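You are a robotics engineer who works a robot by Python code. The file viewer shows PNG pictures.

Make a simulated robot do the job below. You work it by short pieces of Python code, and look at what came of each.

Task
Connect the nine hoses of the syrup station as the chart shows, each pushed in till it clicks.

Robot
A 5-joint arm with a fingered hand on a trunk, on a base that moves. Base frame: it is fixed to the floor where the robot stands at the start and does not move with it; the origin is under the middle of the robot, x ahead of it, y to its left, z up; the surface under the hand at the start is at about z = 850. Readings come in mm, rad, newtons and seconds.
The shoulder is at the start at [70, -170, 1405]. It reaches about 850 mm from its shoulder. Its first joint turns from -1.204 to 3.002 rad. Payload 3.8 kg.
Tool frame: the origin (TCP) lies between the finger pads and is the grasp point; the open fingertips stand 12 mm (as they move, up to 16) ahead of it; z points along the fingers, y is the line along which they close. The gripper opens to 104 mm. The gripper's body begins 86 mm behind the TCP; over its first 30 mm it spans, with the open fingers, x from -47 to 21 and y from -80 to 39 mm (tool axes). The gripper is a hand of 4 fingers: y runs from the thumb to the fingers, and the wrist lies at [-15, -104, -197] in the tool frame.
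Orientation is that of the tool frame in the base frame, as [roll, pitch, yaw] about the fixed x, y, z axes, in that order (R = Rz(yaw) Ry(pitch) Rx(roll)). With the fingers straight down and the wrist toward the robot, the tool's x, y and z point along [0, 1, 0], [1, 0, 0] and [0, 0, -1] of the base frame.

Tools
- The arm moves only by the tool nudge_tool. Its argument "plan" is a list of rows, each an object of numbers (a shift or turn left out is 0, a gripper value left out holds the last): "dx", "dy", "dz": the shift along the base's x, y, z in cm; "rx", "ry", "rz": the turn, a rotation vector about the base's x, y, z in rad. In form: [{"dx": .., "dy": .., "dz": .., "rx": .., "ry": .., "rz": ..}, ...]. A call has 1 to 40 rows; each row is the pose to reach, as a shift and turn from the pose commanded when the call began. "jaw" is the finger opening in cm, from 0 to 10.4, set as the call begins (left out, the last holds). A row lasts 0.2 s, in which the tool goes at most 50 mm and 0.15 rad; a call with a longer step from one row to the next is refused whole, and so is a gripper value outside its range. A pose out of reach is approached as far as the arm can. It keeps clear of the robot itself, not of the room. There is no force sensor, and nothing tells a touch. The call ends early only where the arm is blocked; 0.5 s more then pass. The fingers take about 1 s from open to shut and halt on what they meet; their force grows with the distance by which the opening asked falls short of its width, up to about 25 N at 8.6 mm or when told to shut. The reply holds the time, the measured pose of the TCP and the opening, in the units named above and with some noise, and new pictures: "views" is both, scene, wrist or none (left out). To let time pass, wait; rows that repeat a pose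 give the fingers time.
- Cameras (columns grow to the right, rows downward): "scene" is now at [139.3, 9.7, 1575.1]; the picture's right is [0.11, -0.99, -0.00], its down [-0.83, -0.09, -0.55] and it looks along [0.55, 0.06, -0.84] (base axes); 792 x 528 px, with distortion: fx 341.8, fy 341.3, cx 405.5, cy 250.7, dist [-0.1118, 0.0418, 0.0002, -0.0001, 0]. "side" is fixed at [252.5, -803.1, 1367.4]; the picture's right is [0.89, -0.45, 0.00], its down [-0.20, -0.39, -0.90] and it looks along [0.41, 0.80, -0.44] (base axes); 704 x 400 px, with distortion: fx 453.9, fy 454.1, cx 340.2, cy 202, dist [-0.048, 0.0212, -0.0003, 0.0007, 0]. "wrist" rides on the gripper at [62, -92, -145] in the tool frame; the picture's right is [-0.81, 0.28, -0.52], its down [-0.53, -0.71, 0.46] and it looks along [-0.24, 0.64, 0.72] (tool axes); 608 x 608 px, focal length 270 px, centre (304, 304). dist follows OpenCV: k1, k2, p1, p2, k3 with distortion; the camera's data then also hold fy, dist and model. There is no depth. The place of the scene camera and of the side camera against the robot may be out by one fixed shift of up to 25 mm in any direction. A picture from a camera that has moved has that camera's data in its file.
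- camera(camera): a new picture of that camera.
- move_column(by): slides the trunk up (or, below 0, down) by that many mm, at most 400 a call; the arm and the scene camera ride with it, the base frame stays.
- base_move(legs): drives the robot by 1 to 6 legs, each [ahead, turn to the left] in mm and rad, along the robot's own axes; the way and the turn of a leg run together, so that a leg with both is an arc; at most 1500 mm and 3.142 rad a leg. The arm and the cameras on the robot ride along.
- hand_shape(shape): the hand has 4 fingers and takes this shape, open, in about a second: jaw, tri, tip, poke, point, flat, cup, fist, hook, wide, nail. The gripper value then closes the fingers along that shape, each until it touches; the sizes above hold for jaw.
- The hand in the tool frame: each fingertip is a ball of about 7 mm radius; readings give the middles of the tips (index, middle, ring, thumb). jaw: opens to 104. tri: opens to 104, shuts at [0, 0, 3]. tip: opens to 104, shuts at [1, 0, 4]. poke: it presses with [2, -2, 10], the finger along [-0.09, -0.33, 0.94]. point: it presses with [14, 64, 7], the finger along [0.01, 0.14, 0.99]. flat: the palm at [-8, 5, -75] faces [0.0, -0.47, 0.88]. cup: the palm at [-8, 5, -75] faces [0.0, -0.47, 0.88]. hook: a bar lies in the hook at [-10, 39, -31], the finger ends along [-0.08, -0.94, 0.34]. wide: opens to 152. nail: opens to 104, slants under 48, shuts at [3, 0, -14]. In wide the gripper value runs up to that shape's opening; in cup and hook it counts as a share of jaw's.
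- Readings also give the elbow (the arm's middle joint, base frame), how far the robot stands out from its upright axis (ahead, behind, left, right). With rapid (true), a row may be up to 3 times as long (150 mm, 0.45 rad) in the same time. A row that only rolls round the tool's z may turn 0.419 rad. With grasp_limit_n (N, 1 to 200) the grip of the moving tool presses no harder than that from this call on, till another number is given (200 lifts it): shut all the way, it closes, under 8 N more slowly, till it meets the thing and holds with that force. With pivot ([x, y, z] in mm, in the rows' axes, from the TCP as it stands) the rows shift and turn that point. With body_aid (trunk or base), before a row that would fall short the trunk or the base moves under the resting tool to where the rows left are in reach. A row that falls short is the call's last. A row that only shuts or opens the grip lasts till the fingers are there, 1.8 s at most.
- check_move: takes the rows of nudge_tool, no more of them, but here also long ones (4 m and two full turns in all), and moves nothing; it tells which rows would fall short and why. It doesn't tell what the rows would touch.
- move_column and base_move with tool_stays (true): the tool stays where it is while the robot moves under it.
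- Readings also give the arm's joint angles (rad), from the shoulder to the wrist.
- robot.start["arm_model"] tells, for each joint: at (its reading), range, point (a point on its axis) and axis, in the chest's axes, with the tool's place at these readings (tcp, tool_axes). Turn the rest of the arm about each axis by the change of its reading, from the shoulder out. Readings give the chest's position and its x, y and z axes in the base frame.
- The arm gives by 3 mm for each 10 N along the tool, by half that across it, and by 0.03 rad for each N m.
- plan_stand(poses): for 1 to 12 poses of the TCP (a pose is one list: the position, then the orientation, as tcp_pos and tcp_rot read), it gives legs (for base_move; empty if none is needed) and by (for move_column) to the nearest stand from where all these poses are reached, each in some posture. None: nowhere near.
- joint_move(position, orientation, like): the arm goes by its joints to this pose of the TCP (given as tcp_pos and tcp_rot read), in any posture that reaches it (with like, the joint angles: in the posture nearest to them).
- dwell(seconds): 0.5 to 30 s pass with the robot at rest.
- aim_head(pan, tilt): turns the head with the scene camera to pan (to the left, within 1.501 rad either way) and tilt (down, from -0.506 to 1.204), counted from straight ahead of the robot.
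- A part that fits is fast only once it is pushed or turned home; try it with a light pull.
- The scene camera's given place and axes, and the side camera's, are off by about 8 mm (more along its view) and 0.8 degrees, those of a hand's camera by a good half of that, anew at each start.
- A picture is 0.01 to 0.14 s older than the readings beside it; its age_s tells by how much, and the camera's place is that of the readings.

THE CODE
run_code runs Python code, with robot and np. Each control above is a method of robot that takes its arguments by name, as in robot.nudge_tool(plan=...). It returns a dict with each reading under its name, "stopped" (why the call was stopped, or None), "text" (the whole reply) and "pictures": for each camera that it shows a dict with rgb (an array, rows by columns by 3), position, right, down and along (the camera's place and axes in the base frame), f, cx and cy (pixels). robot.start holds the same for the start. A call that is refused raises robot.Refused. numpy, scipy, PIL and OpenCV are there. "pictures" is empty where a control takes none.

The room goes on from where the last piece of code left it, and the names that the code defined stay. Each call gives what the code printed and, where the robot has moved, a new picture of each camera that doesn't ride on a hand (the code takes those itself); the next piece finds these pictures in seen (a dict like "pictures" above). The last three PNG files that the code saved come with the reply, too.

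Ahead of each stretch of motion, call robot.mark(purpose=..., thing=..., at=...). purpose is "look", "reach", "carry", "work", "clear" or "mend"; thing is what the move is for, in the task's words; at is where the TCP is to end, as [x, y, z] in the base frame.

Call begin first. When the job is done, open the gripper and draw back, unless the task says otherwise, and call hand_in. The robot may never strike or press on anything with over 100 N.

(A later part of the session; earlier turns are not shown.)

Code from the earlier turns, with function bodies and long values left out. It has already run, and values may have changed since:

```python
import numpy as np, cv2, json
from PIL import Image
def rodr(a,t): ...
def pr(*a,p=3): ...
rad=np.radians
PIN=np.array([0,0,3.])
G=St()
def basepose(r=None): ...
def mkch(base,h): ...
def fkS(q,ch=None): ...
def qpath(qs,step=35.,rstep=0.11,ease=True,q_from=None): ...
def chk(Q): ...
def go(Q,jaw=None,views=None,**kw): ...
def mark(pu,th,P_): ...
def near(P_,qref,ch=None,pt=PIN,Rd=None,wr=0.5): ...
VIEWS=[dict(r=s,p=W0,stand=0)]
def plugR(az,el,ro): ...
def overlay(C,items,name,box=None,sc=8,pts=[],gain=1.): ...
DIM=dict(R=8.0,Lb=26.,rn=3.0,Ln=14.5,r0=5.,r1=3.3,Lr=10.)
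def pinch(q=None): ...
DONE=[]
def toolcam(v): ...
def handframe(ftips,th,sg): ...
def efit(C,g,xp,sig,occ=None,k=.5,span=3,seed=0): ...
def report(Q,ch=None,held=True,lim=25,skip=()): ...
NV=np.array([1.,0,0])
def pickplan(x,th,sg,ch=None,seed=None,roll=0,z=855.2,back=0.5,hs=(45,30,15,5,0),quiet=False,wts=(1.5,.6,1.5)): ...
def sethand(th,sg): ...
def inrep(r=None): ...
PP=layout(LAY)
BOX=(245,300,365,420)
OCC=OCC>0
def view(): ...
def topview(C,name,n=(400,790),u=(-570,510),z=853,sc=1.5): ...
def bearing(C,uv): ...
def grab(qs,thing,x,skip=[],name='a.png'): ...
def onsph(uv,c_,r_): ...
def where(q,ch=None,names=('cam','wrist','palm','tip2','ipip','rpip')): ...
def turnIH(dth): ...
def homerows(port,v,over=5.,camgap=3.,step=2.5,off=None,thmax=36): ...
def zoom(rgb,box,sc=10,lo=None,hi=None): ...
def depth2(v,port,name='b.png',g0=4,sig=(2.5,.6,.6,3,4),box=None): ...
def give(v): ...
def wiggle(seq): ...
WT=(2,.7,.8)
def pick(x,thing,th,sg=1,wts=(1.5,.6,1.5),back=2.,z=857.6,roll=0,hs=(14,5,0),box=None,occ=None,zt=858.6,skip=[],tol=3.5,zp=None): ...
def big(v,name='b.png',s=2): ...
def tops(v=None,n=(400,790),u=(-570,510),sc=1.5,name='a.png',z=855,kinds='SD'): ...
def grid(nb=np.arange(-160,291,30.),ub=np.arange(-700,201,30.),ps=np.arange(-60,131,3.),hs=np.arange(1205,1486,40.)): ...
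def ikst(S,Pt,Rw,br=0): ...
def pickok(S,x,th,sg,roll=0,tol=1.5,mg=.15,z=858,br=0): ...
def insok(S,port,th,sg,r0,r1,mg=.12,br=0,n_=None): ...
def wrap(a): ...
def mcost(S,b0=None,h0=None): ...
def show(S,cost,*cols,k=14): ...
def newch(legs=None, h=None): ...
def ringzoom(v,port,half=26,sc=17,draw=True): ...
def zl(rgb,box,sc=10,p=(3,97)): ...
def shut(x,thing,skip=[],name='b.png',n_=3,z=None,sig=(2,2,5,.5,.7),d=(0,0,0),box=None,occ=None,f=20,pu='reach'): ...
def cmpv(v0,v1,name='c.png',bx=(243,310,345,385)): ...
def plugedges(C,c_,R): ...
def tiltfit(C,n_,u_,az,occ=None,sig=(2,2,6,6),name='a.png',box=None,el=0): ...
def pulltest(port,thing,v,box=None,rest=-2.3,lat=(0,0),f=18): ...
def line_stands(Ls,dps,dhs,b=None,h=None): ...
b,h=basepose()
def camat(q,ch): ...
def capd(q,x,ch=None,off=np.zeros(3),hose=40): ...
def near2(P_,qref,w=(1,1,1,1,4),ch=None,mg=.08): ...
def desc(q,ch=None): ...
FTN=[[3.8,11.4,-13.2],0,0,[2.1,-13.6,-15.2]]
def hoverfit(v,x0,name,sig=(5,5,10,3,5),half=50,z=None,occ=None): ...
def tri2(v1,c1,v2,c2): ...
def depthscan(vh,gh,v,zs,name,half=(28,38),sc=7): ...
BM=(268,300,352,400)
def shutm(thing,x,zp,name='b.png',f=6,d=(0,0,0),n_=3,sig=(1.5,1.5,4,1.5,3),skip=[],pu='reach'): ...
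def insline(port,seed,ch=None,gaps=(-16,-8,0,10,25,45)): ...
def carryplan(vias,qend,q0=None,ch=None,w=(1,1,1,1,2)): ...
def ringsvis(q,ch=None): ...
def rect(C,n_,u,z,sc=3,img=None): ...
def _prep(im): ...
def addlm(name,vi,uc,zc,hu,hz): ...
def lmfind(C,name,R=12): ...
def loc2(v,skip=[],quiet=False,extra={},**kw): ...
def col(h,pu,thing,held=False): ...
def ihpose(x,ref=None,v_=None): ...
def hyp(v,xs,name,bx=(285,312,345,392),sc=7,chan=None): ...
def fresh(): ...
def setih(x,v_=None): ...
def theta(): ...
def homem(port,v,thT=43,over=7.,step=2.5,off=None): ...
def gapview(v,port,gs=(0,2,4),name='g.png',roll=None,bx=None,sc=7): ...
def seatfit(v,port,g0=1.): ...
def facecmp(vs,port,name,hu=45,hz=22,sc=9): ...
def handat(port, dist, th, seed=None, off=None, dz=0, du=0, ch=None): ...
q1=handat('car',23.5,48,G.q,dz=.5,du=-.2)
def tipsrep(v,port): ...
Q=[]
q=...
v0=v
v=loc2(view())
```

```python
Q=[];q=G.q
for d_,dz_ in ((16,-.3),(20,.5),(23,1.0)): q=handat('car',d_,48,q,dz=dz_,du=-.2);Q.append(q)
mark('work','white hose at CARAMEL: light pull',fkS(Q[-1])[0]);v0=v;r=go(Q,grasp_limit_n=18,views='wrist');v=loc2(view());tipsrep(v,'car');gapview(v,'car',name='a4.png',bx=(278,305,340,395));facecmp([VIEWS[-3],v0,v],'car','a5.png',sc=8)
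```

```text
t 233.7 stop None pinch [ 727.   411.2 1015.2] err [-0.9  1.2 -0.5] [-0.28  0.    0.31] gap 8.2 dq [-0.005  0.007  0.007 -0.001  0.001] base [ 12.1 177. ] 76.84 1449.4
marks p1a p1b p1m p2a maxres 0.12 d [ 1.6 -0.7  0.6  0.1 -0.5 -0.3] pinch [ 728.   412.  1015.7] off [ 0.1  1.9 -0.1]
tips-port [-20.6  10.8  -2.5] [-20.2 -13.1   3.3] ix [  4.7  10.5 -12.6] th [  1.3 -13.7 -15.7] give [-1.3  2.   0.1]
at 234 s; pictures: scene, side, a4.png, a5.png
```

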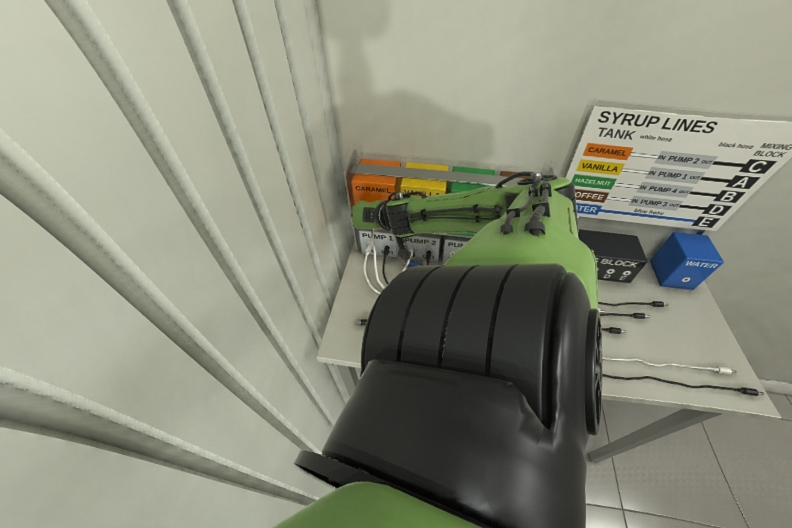

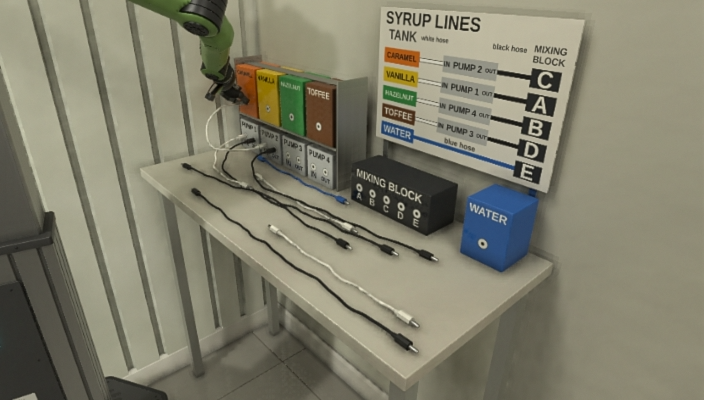

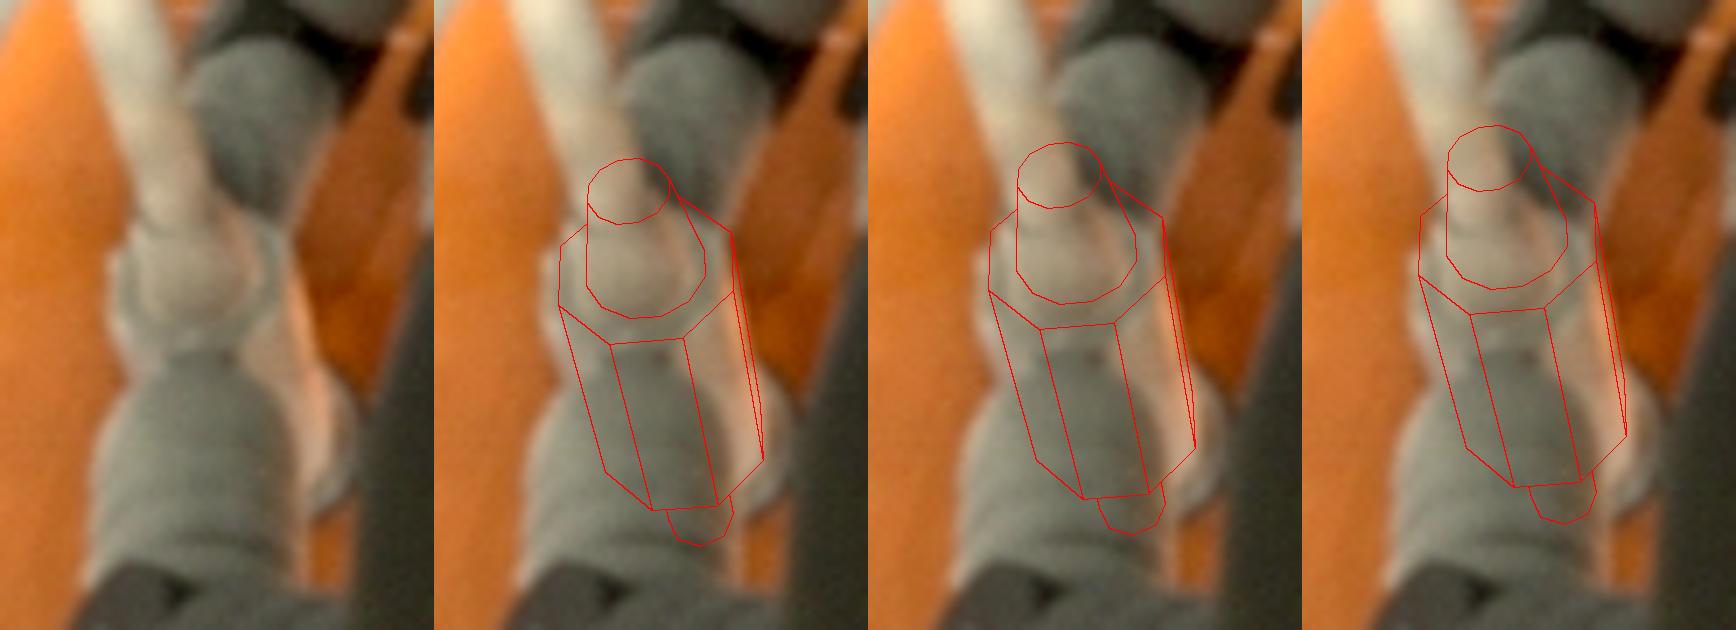

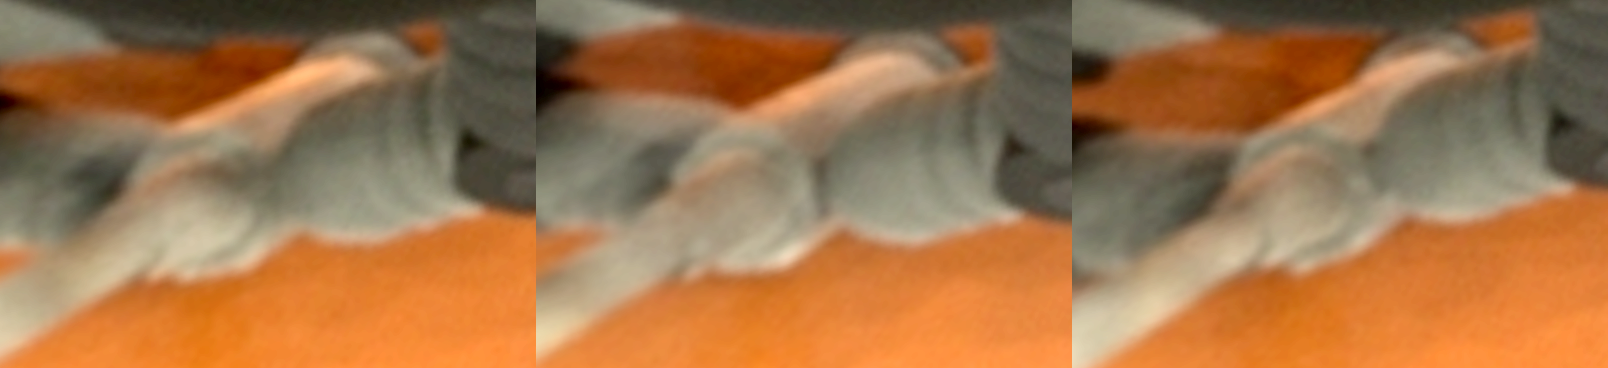

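```python
DONE.append('car')
xW2=np.array([580,161,-88.])
def pairsearch(x,port,thp,thi,sg,r0,r1,Ls=np.arange(-400,41,20.),dps=np.arange(-40,41,2.),roll=-4,tol=3,z=859,k=12,hs=np.arange(1204,1490,20.),S0=None):
    b_,h_=basepose();B=line_stands(Ls,dps,[0]) if S0 is None else S0;B=B[(B[:,1]<=200)&(B[:,0]<=290)];S=np.repeat(B,len(hs),0);S[:,3]=np.tile(hs,len(B))
    ok,q,res=pickok(S,x,thp,sg,roll=roll,tol=tol,z=z);ok2,ro,qi=insok(S,port,thi,sg,r0,r1,mg=.2)
    ok=ok.reshape(len(B),-1);ok2=ok2.reshape(len(B),-1);c0=mcost(B);out=[]
    for i in np.nonzero(ok.any(1)&ok2.any(1))[0]:
        best=min((.4*abs(hs[a]-h_)+.6*abs(hs[a]-hs[c])+(0 if hs[c]>=hs[a] else 300)+8*abs(res[i*len(hs)+a])+(20 if a!=c else 0),a,c) for a in np.nonzero(ok[i])[0] for c in np.nonzero(ok2[i])[0]);out.append((c0[i]+best[0],i,best[1],best[2]))
    for c_,i,a,c in sorted(out)[:k]:
        ia,ic=i*len(hs)+a,i*len(hs)+c;pr('n%4.0f u%5.0f psi%4.0f cost%4.0f | pick h%5.0f res%5.1f'%(B[i,0],B[i,1],np.degrees(B[i,2]),c_,hs[a],res[ia]),q[ia],'| ins h%5.0f roll%4.0f'%(hs[c],ro[ic]),qi[ic],p=2)
    print(len(out),'bases')
for thp in (42,46): pairsearch(xW2,'van',thp,46,-1,-40,40,k=8)
```

```text
n  12 u  177 psi  77 cost 122 | pick h 1384 res  2.0 [-0.6   0.8   1.62 -1.59  1.34] | ins h 1484 roll -23 [-0.75  1.25  1.35 -0.29  0.41]
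n  12 u  177 psi  75 cost 147 | pick h 1364 res  0.9 [-0.6   0.84  1.7  -1.65  1.32] | ins h 1484 roll -20 [-0.64  1.2   1.35 -0.3   0.3 ]
n  12 u  177 psi  73 cost 163 | pick h 1344 res -0.1 [-0.59  0.87  1.77 -1.7   1.3 ] | ins h 1464 roll -19 [-0.66  1.27  1.41 -0.34  0.34]
n   8 u  158 psi  79 cost 184 | pick h 1384 res  0.4 [-0.58  0.81  1.6  -1.6   1.35] | ins h 1484 roll -22 [-0.73  1.24  1.31 -0.29  0.42]
n   8 u  158 psi  77 cost 191 | pick h 1364 res -0.6 [-0.58  0.85  1.67 -1.66  1.33] | ins h 1484 roll -19 [-0.62  1.2   1.32 -0.3   0.3 ]
n   3 u  138 psi  77 cost 203 | pick h 1364 res  1.1 [-0.5   0.82  1.64 -1.67  1.27] | ins h 1464 roll -17 [-0.61  1.25  1.35 -0.34  0.34]
n  17 u  196 psi  75 cost 203 | pick h 1364 res -0.4 [-0.67  0.87  1.72 -1.62  1.38] | ins h 1484 roll -24 [-0.68  1.24  1.39 -0.41  0.26]
n  12 u  177 psi  71 cost 205 | pick h 1324 res -1.1 [-0.57  0.91  1.83 -1.75  1.27] | ins h 1464 roll -15 [-0.61  1.22  1.39 -0.24  0.33]
155 bases
n  12 u  177 psi  77 cost 138 | pick h 1364 res  1.5 [-0.6   0.83  1.67 -1.68  1.3 ] | ins h 1484 roll -23 [-0.75  1.25  1.35 -0.29  0.41]
n  12 u  177 psi  75 cost 164 | pick h 1344 res  0.5 [-0.59  0.86  1.74 -1.74  1.28] | ins h 1484 roll -20 [-0.64  1.2   1.35 -0.3   0.3 ]
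n  12 u  177 psi  73 cost 185 | pick h 1324 res -0.4 [-0.58  0.9   1.81 -1.79  1.25] | ins h 1464 roll -19 [-0.66  1.27  1.41 -0.34  0.34]
n   8 u  158 psi  79 cost 201 | pick h 1364 res -0.1 [-0.58  0.83  1.64 -1.69  1.3 ] | ins h 1484 roll -22 [-0.73  1.24  1.31 -0.29  0.42]
n   8 u  158 psi  77 cost 214 | pick h 1344 res -1.0 [-0.57  0.87  1.71 -1.75  1.28] | ins h 1484 roll -19 [-0.62  1.2   1.32 -0.3   0.3 ]
n   3 u  138 psi  77 cost 223 | pick h 1344 res  1.1 [-0.5   0.84  1.68 -1.76  1.22] | ins h 1464 roll -17 [-0.61  1.25  1.35 -0.34  0.34]
n  12 u  177 psi  71 cost 225 | pick h 1304 res -1.1 [-0.56  0.93  1.87 -1.84  1.21] | ins h 1464 roll -15 [-0.61  1.22  1.39 -0.24  0.33]
n   8 u  158 psi  75 cost 228 | pick h 1344 res  2.5 [-0.52  0.83  1.71 -1.76  1.22] | ins h 1464 roll -18 [-0.63  1.26  1.38 -0.34  0.34]
125 bases
at 234 s; pictures: none, as the robot has not moved
```

```python
print([k for k in robot.start if k not in('pictures',)]);print(G.r['text'][:1500])
sv=(G.c,G.Rp,G.tip,G.ax)
for th in (36,48):
    sethand(th,-1);print(th);L=insline('van',[-0.75,1.25,1.35,-0.29,0.41],mkch(b,1484),gaps=(-22,0,12,45))
G.c,G.Rp,G.tip,G.ax=sv
```

```text
['stopped', 'text', 'time_s', 'tcp_pos', 'tcp_rot', 'finger_gap', 'shape', 'fingertips', 'joint angles', 'elbow', 'trunk travel left (down, up)', 'robot x, y, heading', 'stands out', 'chest position', 'chest axes', 'head pan, tilt', 'arm_model']
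time_s: 233.7
tcp_pos: [615.2, 581.9, 1007.8]
tcp_rot: [-3.063, 0.834, -2.815]
finger_gap: 8.2
shape: nail
fingertips: [[4.7, 10.5, -12.6], [-8.3, -1.9, -59.0], [-25.6, -4.5, -64.5], [1.3, -13.7, -15.7]]
joint angles: [-0.45, 1.133, 0.0, 1.401, 0.0, -0.328, 0.298]
elbow: [443.9, 217.1, 1307.5]
joints allow a turn about the tool's z of: [0.0, 0.0]
trunk travel left (down, up): [-901.0, 39.0]
robot x, y, heading: [-33.1, 174.5, 1.591]
stands out: [443.0, 272.0, 309.0, 667.0]
chest position: [-32.8, 176.5, 1449.9]
chest axes: [[-0.0182, 0.9998, -0.0004], [-0.9998, -0.0182, 0.0013], [0.0013, 0.0005, 1.0]]
head pan, tilt: [-1.201, 0.852]
36
gap -22 [-0.77  1.27  1.23 -0.03  0.65] roll 8.4 err 0.0
gap 0 [-0.87  1.35  1.36 -0.17  0.71] roll 13.1 err 0.0
gap 12 [-0.93  1.39  1.42 -0.24  0.75] roll 15.3 err 0.0
gap 45 [-1.05  1.5   1.57 -0.4   0.86] roll 20.6 err 0.0
48
gap -22 [-0.73  1.23  1.34 -0.3   0.36] roll 18.5 err 0.0
gap 0 [-0.79  1.27  1.45 -0.41  0.39] roll 21.3 err 0.0
gap 12 [-0.82  1.28  1.5  -0.46  0.4 ] roll 22.6 err 0.0
gap 45 [-0.87  1.3   1.63 -0.6   0.42] roll 25.3 err 0.0
at 234 s; pictures: none, as the robot has not moved
```

```python
sethand(44,-1);G.th=44;chP=mkch(b,1374.4);OFFp=np.array([-3.,1.9,1.])
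qs=pickplan(xW2-[OFFp[0],OFFp[1],0],44,-1,ch=chP,seed=np.array([-0.6,0.81,1.64,-1.63,1.32]),z=858,hs=(52,25,0),wts=WT,roll=-3,back=5.5)
for q in qs: print(desc(q,chP))
P0=pinch(G.q);qu=near(P0+[2,0,0],G.q,wr=2);q1=near(P0+[0,0,14],qu,wr=2);q2=near(P0+[-16,-4,34],q1,wr=1)
way=carryplan([(650,330,1040)],qs[0],q0=q2)
Q=np.vstack([[qu,qu],qpath([q1,q2]+way+[qs[0]],step=38,rstep=.13,q_from=qu)]);print(len(Q),chk(Q));report(Q[3:],held=False,skip=['car'])
mark('clear','white hose at CARAMEL',fkS(q2)[0]);r=go(Q[:6],jaw=2.4,grasp_limit_n=200) if False else None
```

```text
pick q [-0.6   0.83  1.64 -1.62  1.37] err roll,pitch,yaw [-0.5 -2.4 -1.4] 0.09
q [-0.65  0.91  1.79 -1.81  1.32] pinch [583. 165. 910.] az -86 el 4 roll -4 cam [471. 302. 946.] wrist [ 461.  282. 1035.] elbow [ 431.   46. 1191.]
q [-0.63  0.87  1.72 -1.7   1.35] pinch [583. 165. 883.] az -87 el 0 roll -3 cam [474. 301. 931.] wrist [ 466.  276. 1019.] elbow [ 422.   45. 1180.]
q [-0.6   0.83  1.64 -1.62  1.37] pinch [583. 165. 858.] az -89 el -2 roll -2 cam [479. 301. 916.] wrist [ 472.  271. 1002.] elbow [ 413.   47. 1169.]
q [-0.72  1.28  1.87 -1.16  0.81] pinch [ 650.  330. 1039.] az -27 el 5 roll 8 cam [ 479.  318. 1094.] wrist [ 498.  318. 1184.] elbow [ 500.   91. 1357.]
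18 every row is in reach
clear rack/rpip:13@0 rack/rdip:14@0 rack/ttip:17@0 rack/itip:19@0 rack/tip2:19@0 rack/mpip:22@0 rack/mdip:22@0 rack/idip:23@0 | margin 0.2
at 234 s; pictures: scene, side
```

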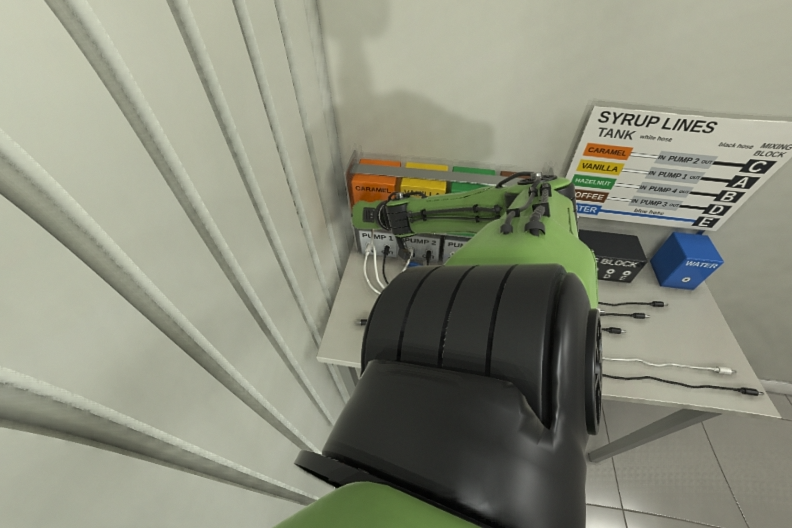

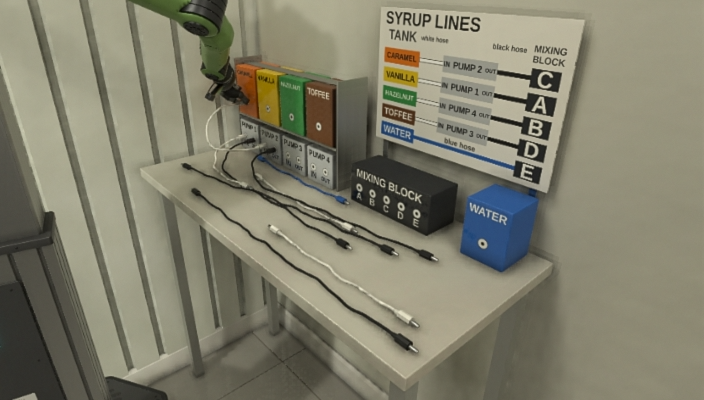

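```python
r=go([qu,qu]+list(qpath([q1,q2],step=16,q_from=qu,ease=False)),jaw=2.4,grasp_limit_n=200)
Q=qpath(way+[qs[0]],step=40,rstep=.13);mark('reach','white hose of P1 IN, free plug',fkS(qs[-1],chP)[0]);r=go(Q)
col(1374.4,'reach','white hose of P1 IN, free plug');v=fresh();big(v,'a6.png')
x,g=hoverfit(v,xW2,'a7.png',z=858.5,sig=(4,4,8,.7,3),half=60)
```

```text
t 235.3 stop None pinch [ 709.2  408.6 1049.4] err [-2.8  2.6 -0.4] [0.15 0.24 0.16] gap 23.8 dq [-0.003  0.003  0.007 -0.003  0.004] base [ 12.1 177. ] 76.84 1449.4
t 238.6 stop None pinch [579.4 167.4 985.6] err [-3.3  2.8  0.6] [ 0.44 -0.01  0.54] gap 23.8 dq [-0.007  0.004  0.016 -0.001  0.003] base [ 12.1 177. ] 76.84 1449.4
restand clear {} end [ 12.09 176.98] 76.8
t 240.0 stop None pinch [580.3 167.2 911.9] err [ -2.4   2.6 -73. ] [-0.13  0.    0.37] gap 23.8 dq [-0.003  0.004  0.018 -0.012  0.   ] base [ 12.1 177. ] 76.84 1449.4
raw h 1372.4
marks van 3in 3out haz p2b p2m p3a p3i p3o maxres 0.09 d [ 0.1 -0.8  0.1  0.5 -0.3 -1.4] pinch [580.1 167.1 911.4] off [-2.6  2.4  1.5]
table fit [579.6 164.6 -85.7 859.6   1.3   0.1] 234.8
at 240 s; pictures: scene, side, a6.png, a7.png
```

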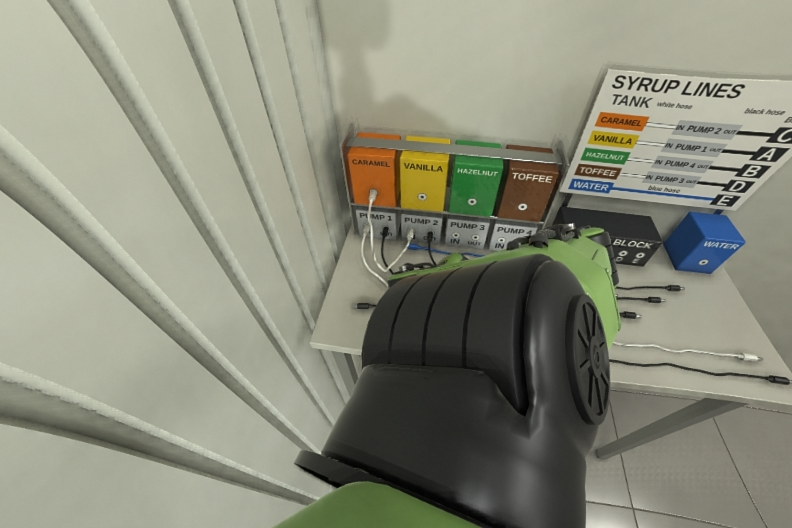

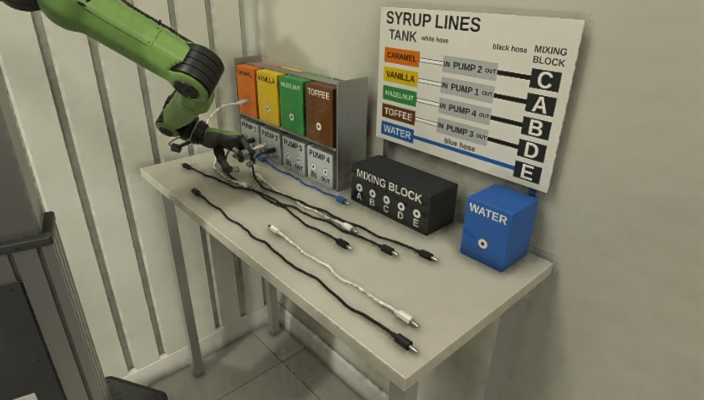

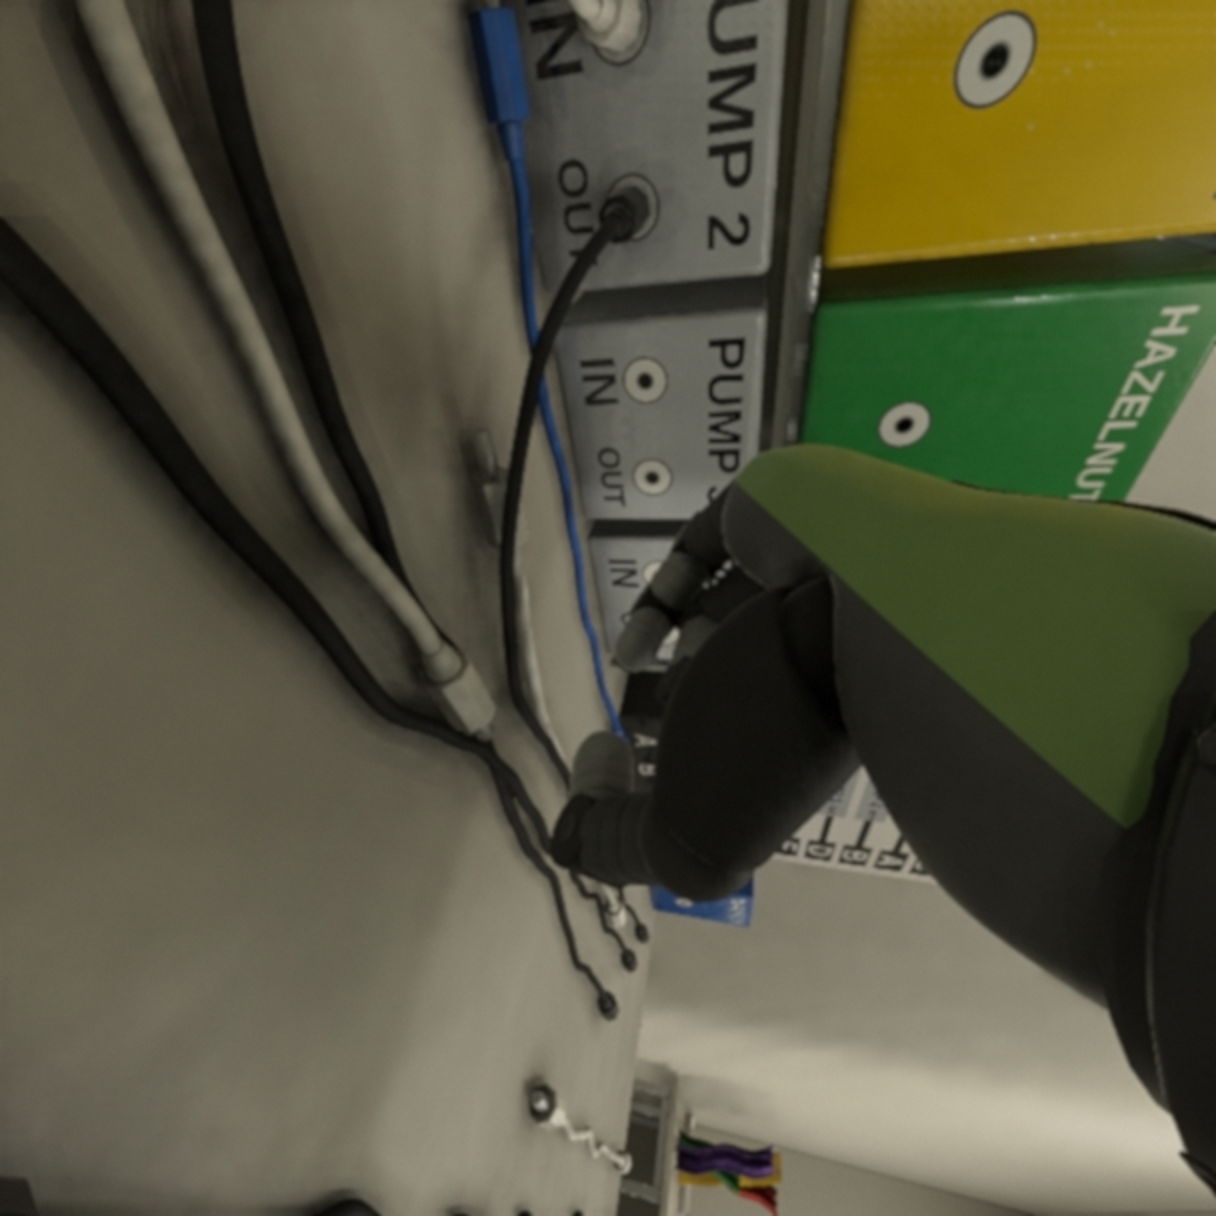

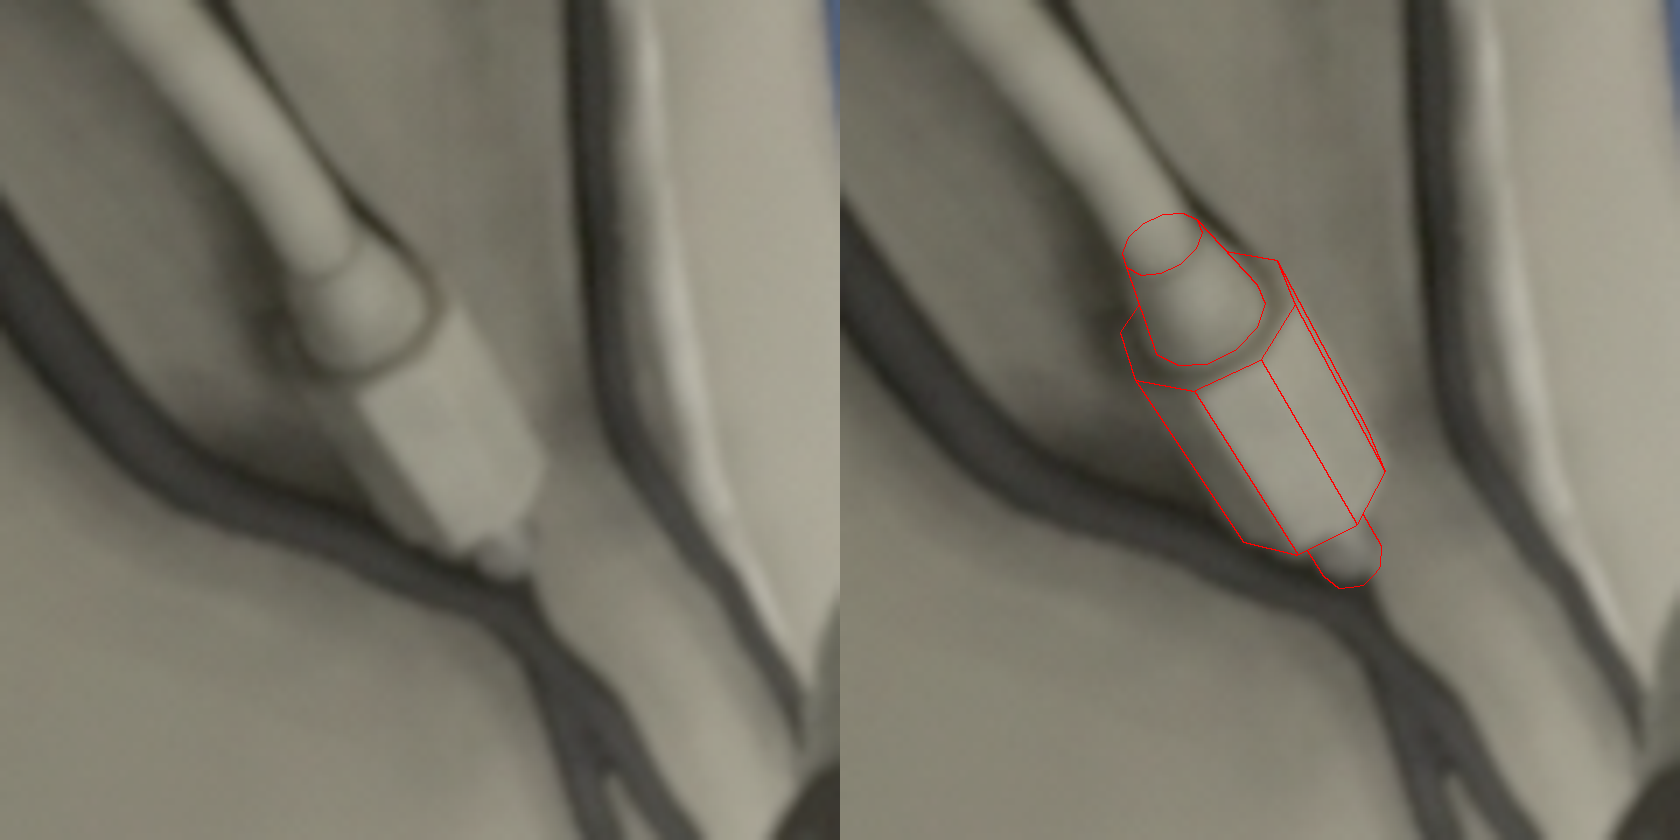

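```python
def onray(v,g,z_):
    o=v['C']['position'];d=g[0]-o;return o+d*(z_-o[2])/d[2]
vh,gh=v,g;c_=onray(v,g,857.9);print(c_);off=v['off'].copy();off[1]=2.2;off[2]=1.1
Image.fromarray(topview(v['C'],None,n=(530,620),u=(100,260),z=852.5,sc=8)).save('a8.png')
xx=np.array([c_[0]-off[0]-.5,c_[1]-off[1],x[2]])
qs=pickplan(xx,44,-1,z=859.6-off[2],hs=(20,6,0),wts=WT,roll=-9,back=5.5);where(qs[-1],None,('cam','itip','idip','ttip','tip2'))
Q=qpath(qs,step=16);r=go(Q,views='wrist');v=loc2(view());Tp,TR=v['T']
print('tips',[(Tp+TR@np.array(r['fingertips'][i])).round(1) for i in (0,3)]);overlay(v['C'],[(c_,gh[1])],'a9.png',box=BM,sc=8,gain=1.5)
```

```text
[581.47 162.08 857.9 ]
pick q [-0.58  0.82  1.63 -1.62  1.2 ] err roll,pitch,yaw [0.5 2.6 1.2] 0.09
{'cam': [473.0, 298.0, 912.0], 'itip': [596.0, 167.0, 857.0], 'idip': [611.0, 172.0, 861.0], 'ttip': [571.0, 164.0, 860.0], 'tip2': [549.0, 164.0, 863.0]}
t 241.7 stop None pinch [579.4 167.7 858.5] err [-3.7  2.3  0.1] [-0.09 -0.04  0.19] gap 24.2 dq [ 0.001  0.001  0.013 -0.011 -0.003] base [ 12.1 177. ] 76.84 1374.4
marks 3in haz p2b p3a p3i maxres 0.16 d [ 0.5 -1.2  0.2 -0.9  0.6 -0.8] pinch [580.6 167.9 859.5] off [-2.5  2.5  1. ]
tips [array([600.9, 169.5, 859. ]), array([562.4, 165.2, 861.9])]
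at 242 s; pictures: scene, side, a8.png, a9.png
```

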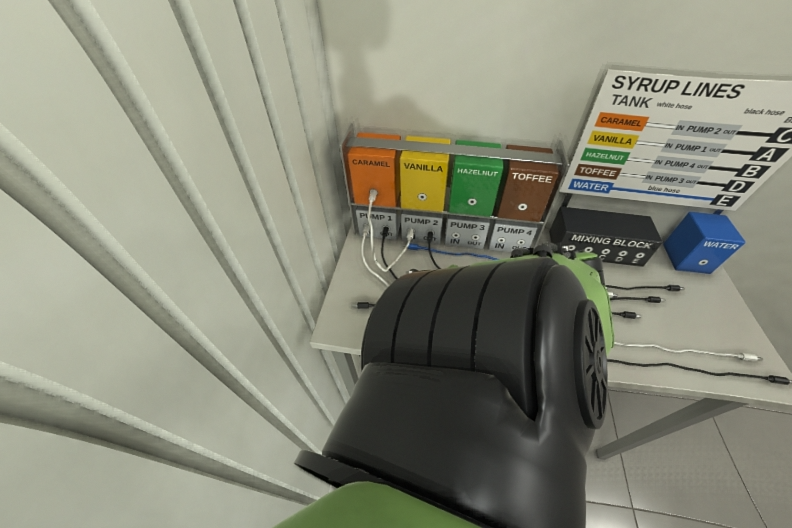

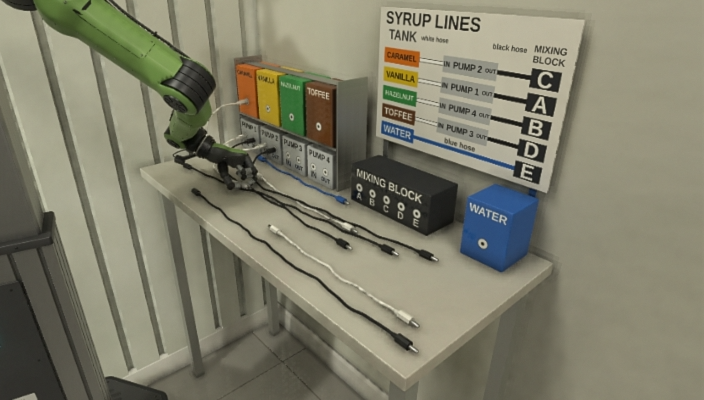

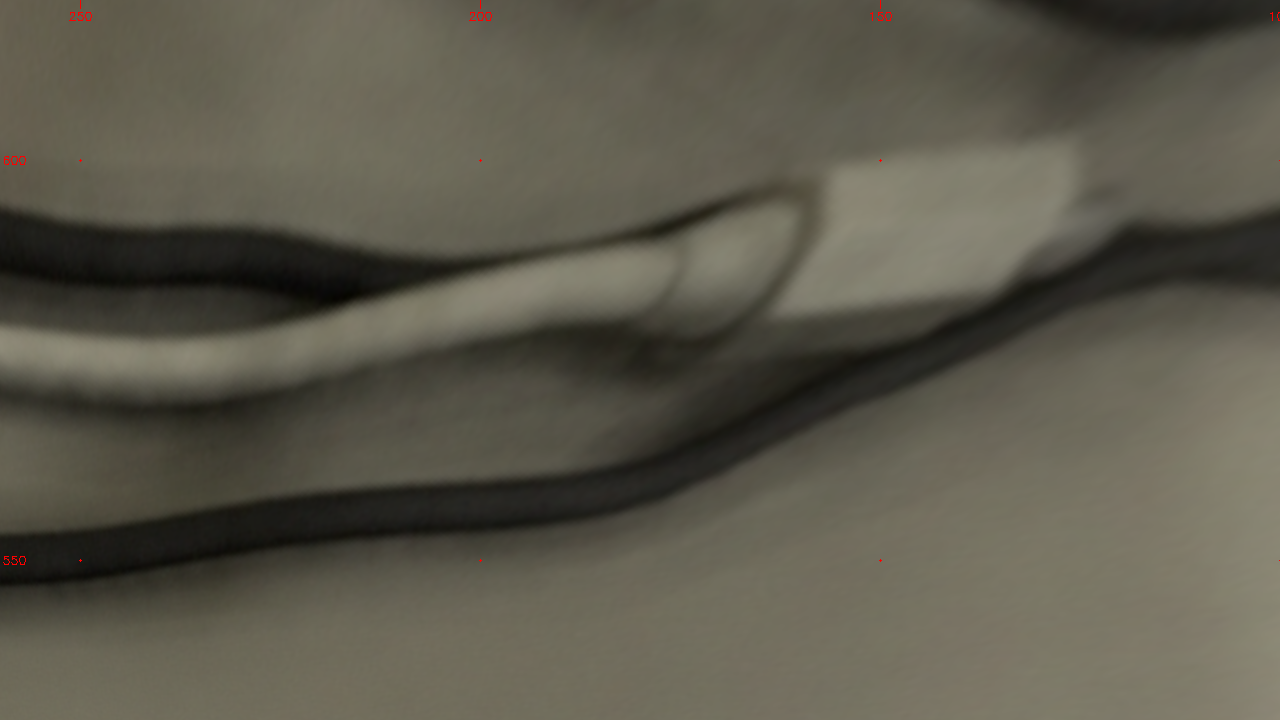

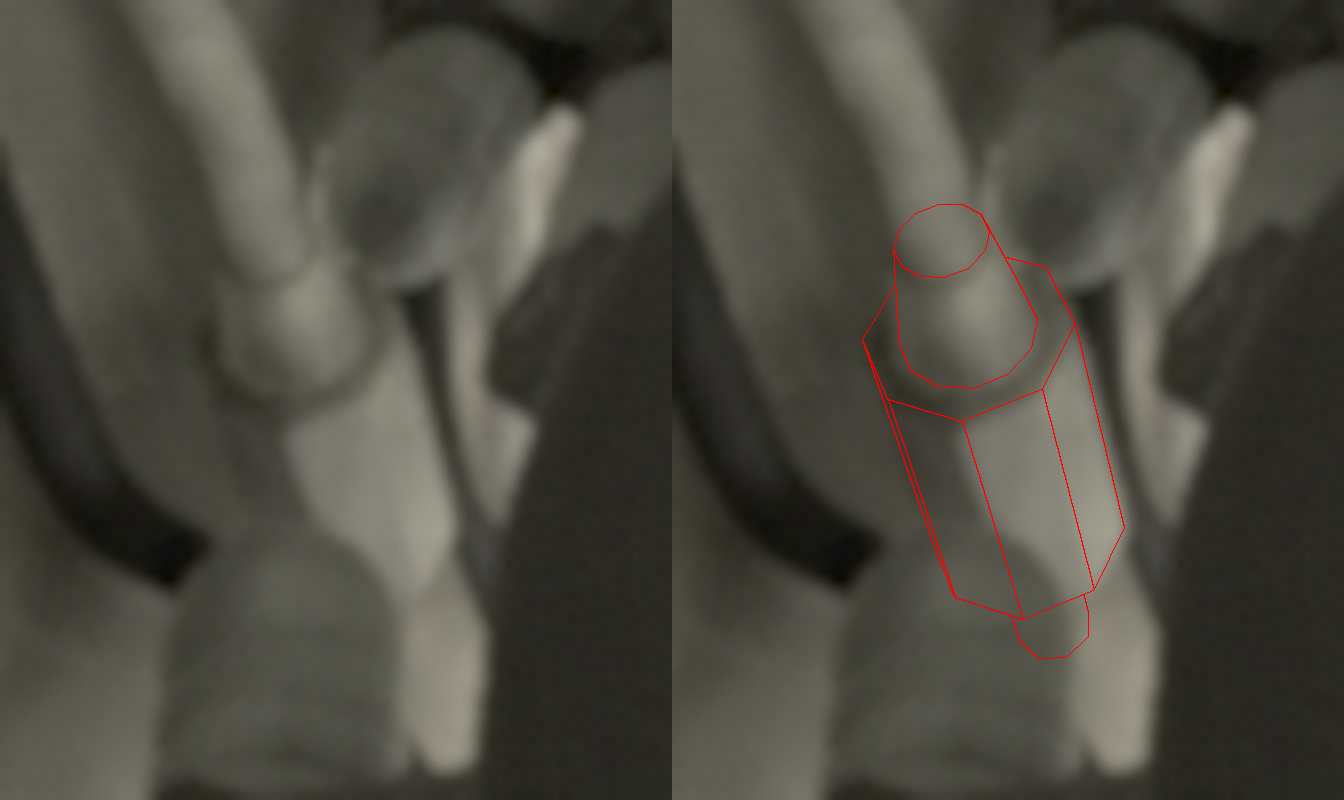

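```python
x,g,v=shutm('white hose of P1 IN, free plug',[581.3,162,-84.5],858.6,'b1.png',d=(0,0,-.3),sig=(1,1,3,1.2,2.5))
```

```text
t 243.7 stop None pinch [579.6 169.2 860.3] err [-3.5  3.8  2.2] [0.03 0.15 0.28] gap 9.0 dq [-0.002  0.001  0.016 -0.014 -0.003] base [ 12.1 177. ] 76.84 1374.4
rings ['3in', 'haz'] maxres 0.01 d [-0.3 -0.9 -0.2  0.7 -0.1 -0.6] pinch [579.4 168.4 859.9] off [-3.7  3.   1.8]
tips [array([591.7, 168.4, 858.3]), array([567.2, 166.3, 862.3])] [[2.9, 11.0, -12.7], [-7.5, -4.2, -56.6], [-25.1, -6.3, -64.3], [1.1, -13.8, -14.9]]
table fit [582.  162.7 -85.7 861.1   5.5   0.3] 122.6
plug centre vs tips (fwd,left,up) [4.9 2.  0.6] yaw -1.7 theta 41.1 tip dist 25.0
at 244 s; pictures: scene, side, b1.png
```

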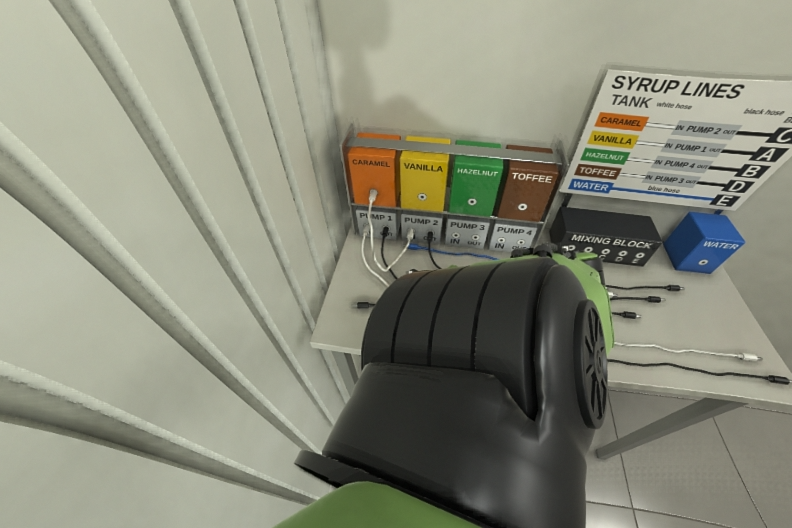

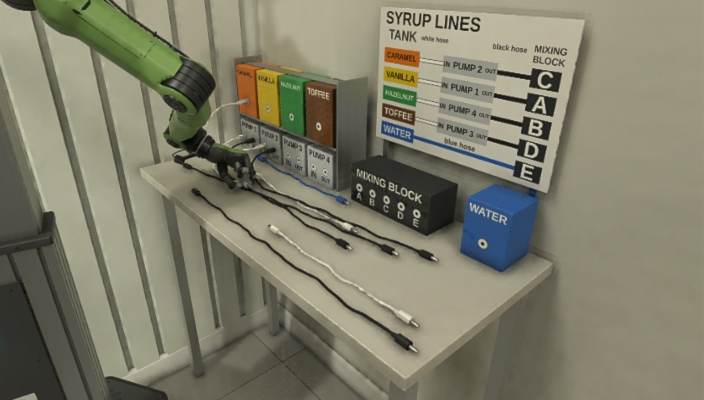

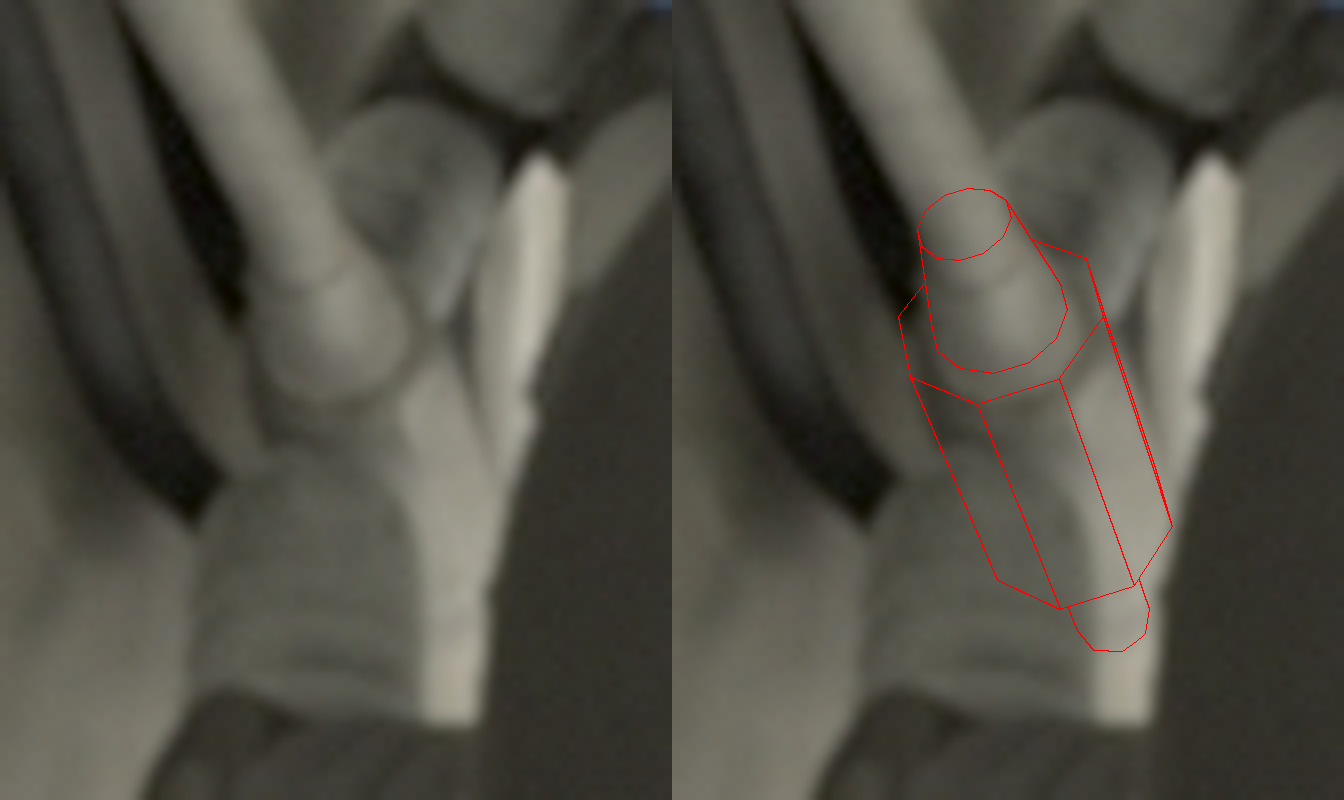

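```python
DIMK=dict(DIM);DIMW=dict(DIM,R=8.3,r0=5.4,r1=3.6)
def setdim(d): DIM.update(d)
def ihfit(v,th,fwd=5,name='b.png',sig=(1.5,.3,1.5,1.5,4),box=None,up=0,roll0=0,occ=None,show=True):
    C=toolcam(v);ft=np.array(v['r']['fingertips']);f2=[ft[0]*.5+np.array(FTN[0])*.5,0,0,ft[3]*.5+np.array(FTN[3])*.5];m_,F=handframe(f2,rad(th),G.sg)
    def g(x):
        R=F@plugR(rad(x[3]),rad(x[4]),0);return m_+R@np.array([fwd+x[0],-.3*(G.sg<0)+x[1],up+x[2]]),R@rodr(NV,x[5])
    x,sc_=efit(C,g,np.r_[np.zeros(5),roll0],list(sig)+[1],OCC if occ is None else occ,k=1.,span=4);c_,R=g(x);G.c=c_;G.Rp=R;G.ax=R[:,0];G.tip=c_+28*G.ax
    pr('ih fit',x,round(sc_),p=1);inrep(v['r'])
    if show: overlay(C,[(c_,R)],name,box=box or (BM if G.sg<0 else BOX),sc=8,gain=1.6)
    return x
setdim(DIMW);ihfit(v,43,5.5,'b2.png');G.ref=(v,G.c.copy(),G.Rp.copy())
```

```text
ih fit [-3.3  0.3  1.4 -2.2  0.5  0.4] 122
plug centre vs tips (fwd,left,up) [1.8 0.  1.2] yaw -2.1 theta 42.3 tip dist 25.0
at 244 s; pictures: b2.png
```

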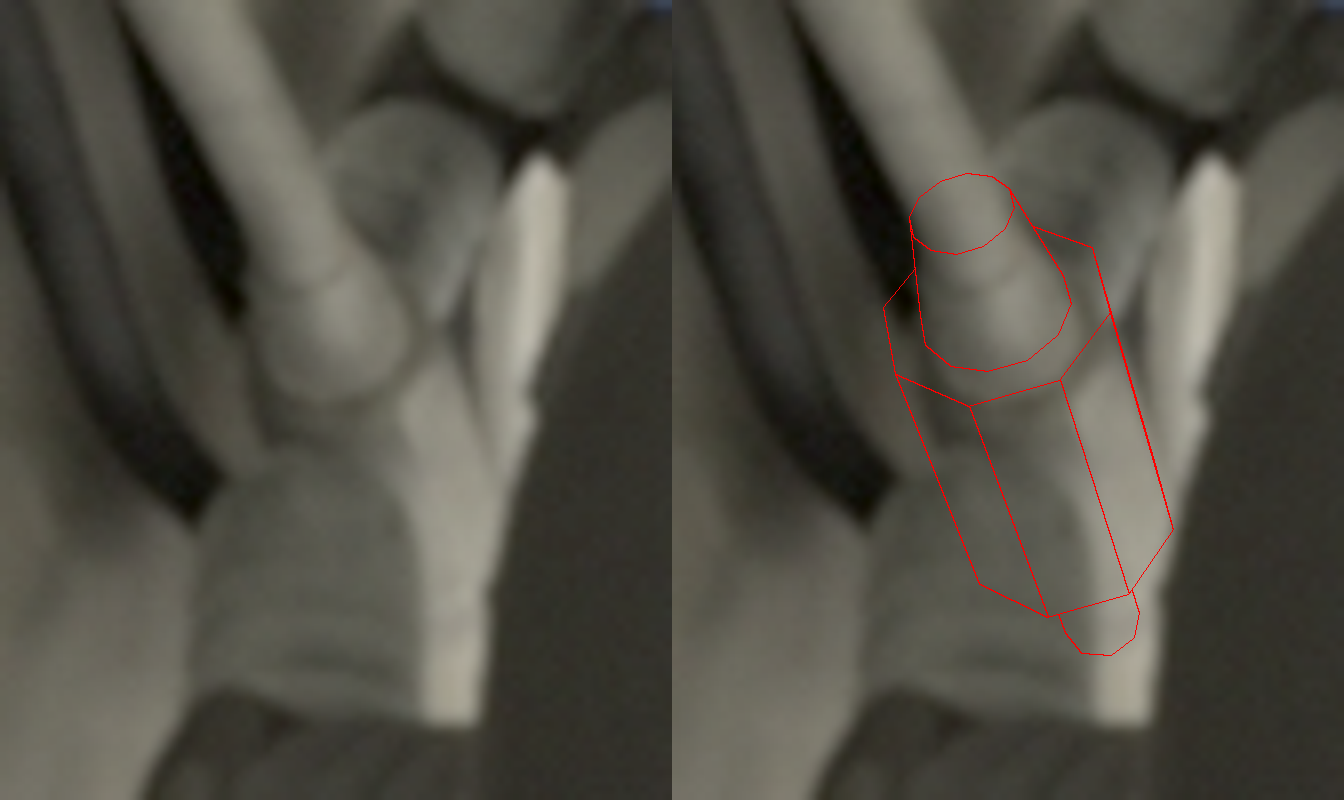

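```python
def ihp(v,x):
    ft=np.array(v['r']['fingertips']);f2=[ft[0]*.5+np.array(FTN[0])*.5,0,0,ft[3]*.5+np.array(FTN[3])*.5];m_,F=handframe(f2,rad(x[4]),G.sg)
    R=F@plugR(rad(x[3]),0,0);return m_+R@np.array(x[:3],float),R@rodr(NV,x[5])
def ihset(v,x):
    c_,R=ihp(v,x);G.c=c_;G.Rp=R;G.ax=R[:,0];G.tip=c_+28*G.ax;inrep(v['r'])
def ihhyp(v,xs,name,bx=None,sc=7,col=False):
    bx=bx or ((285,312,345,392) if G.sg<0 else (250,310,345,395));Ct=dict(toolcam(v));I=Ct['rgb'].astype(float);ims=[]
    w_=I[bx[1]:bx[3],bx[0]:bx[2]];lo,hi=np.percentile(w_,(6,99.5));imgs=[(np.clip((I-lo)/(hi-lo),0,1)**.85*255).astype(np.uint8)]
    if col:
        ch_=np.linalg.norm(I-I.mean(2,keepdims=True),axis=2)/(I.mean(2)+10);w_=ch_[bx[1]:bx[3],bx[0]:bx[2]];lo,hi=np.percentile(w_,(8,99));imgs.append(np.repeat((np.clip((ch_-lo)/(hi-lo),0,1)*255).astype(np.uint8)[...,None],3,2))
    for img in imgs:
        Ct['rgb']=img;row_=[]
        for i,x_ in enumerate(xs):
            im=overlay(Ct,[ihp(v,x_)],None,box=bx,sc=sc);row_.append(im if i==0 else im[:,im.shape[1]//2:])
        ims.append(np.hstack(row_))
    Image.fromarray(np.vstack(ims)).save(name)
setdim(DIMK)
ihhyp(v,[(5.5,-.3,1.5,0,42,.4),(6,-.3,2,0,39,.4),(6,-.3,1.2,0,45,.4)],'b3.png')
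```

```text
at 244 s; pictures: b3.png
```

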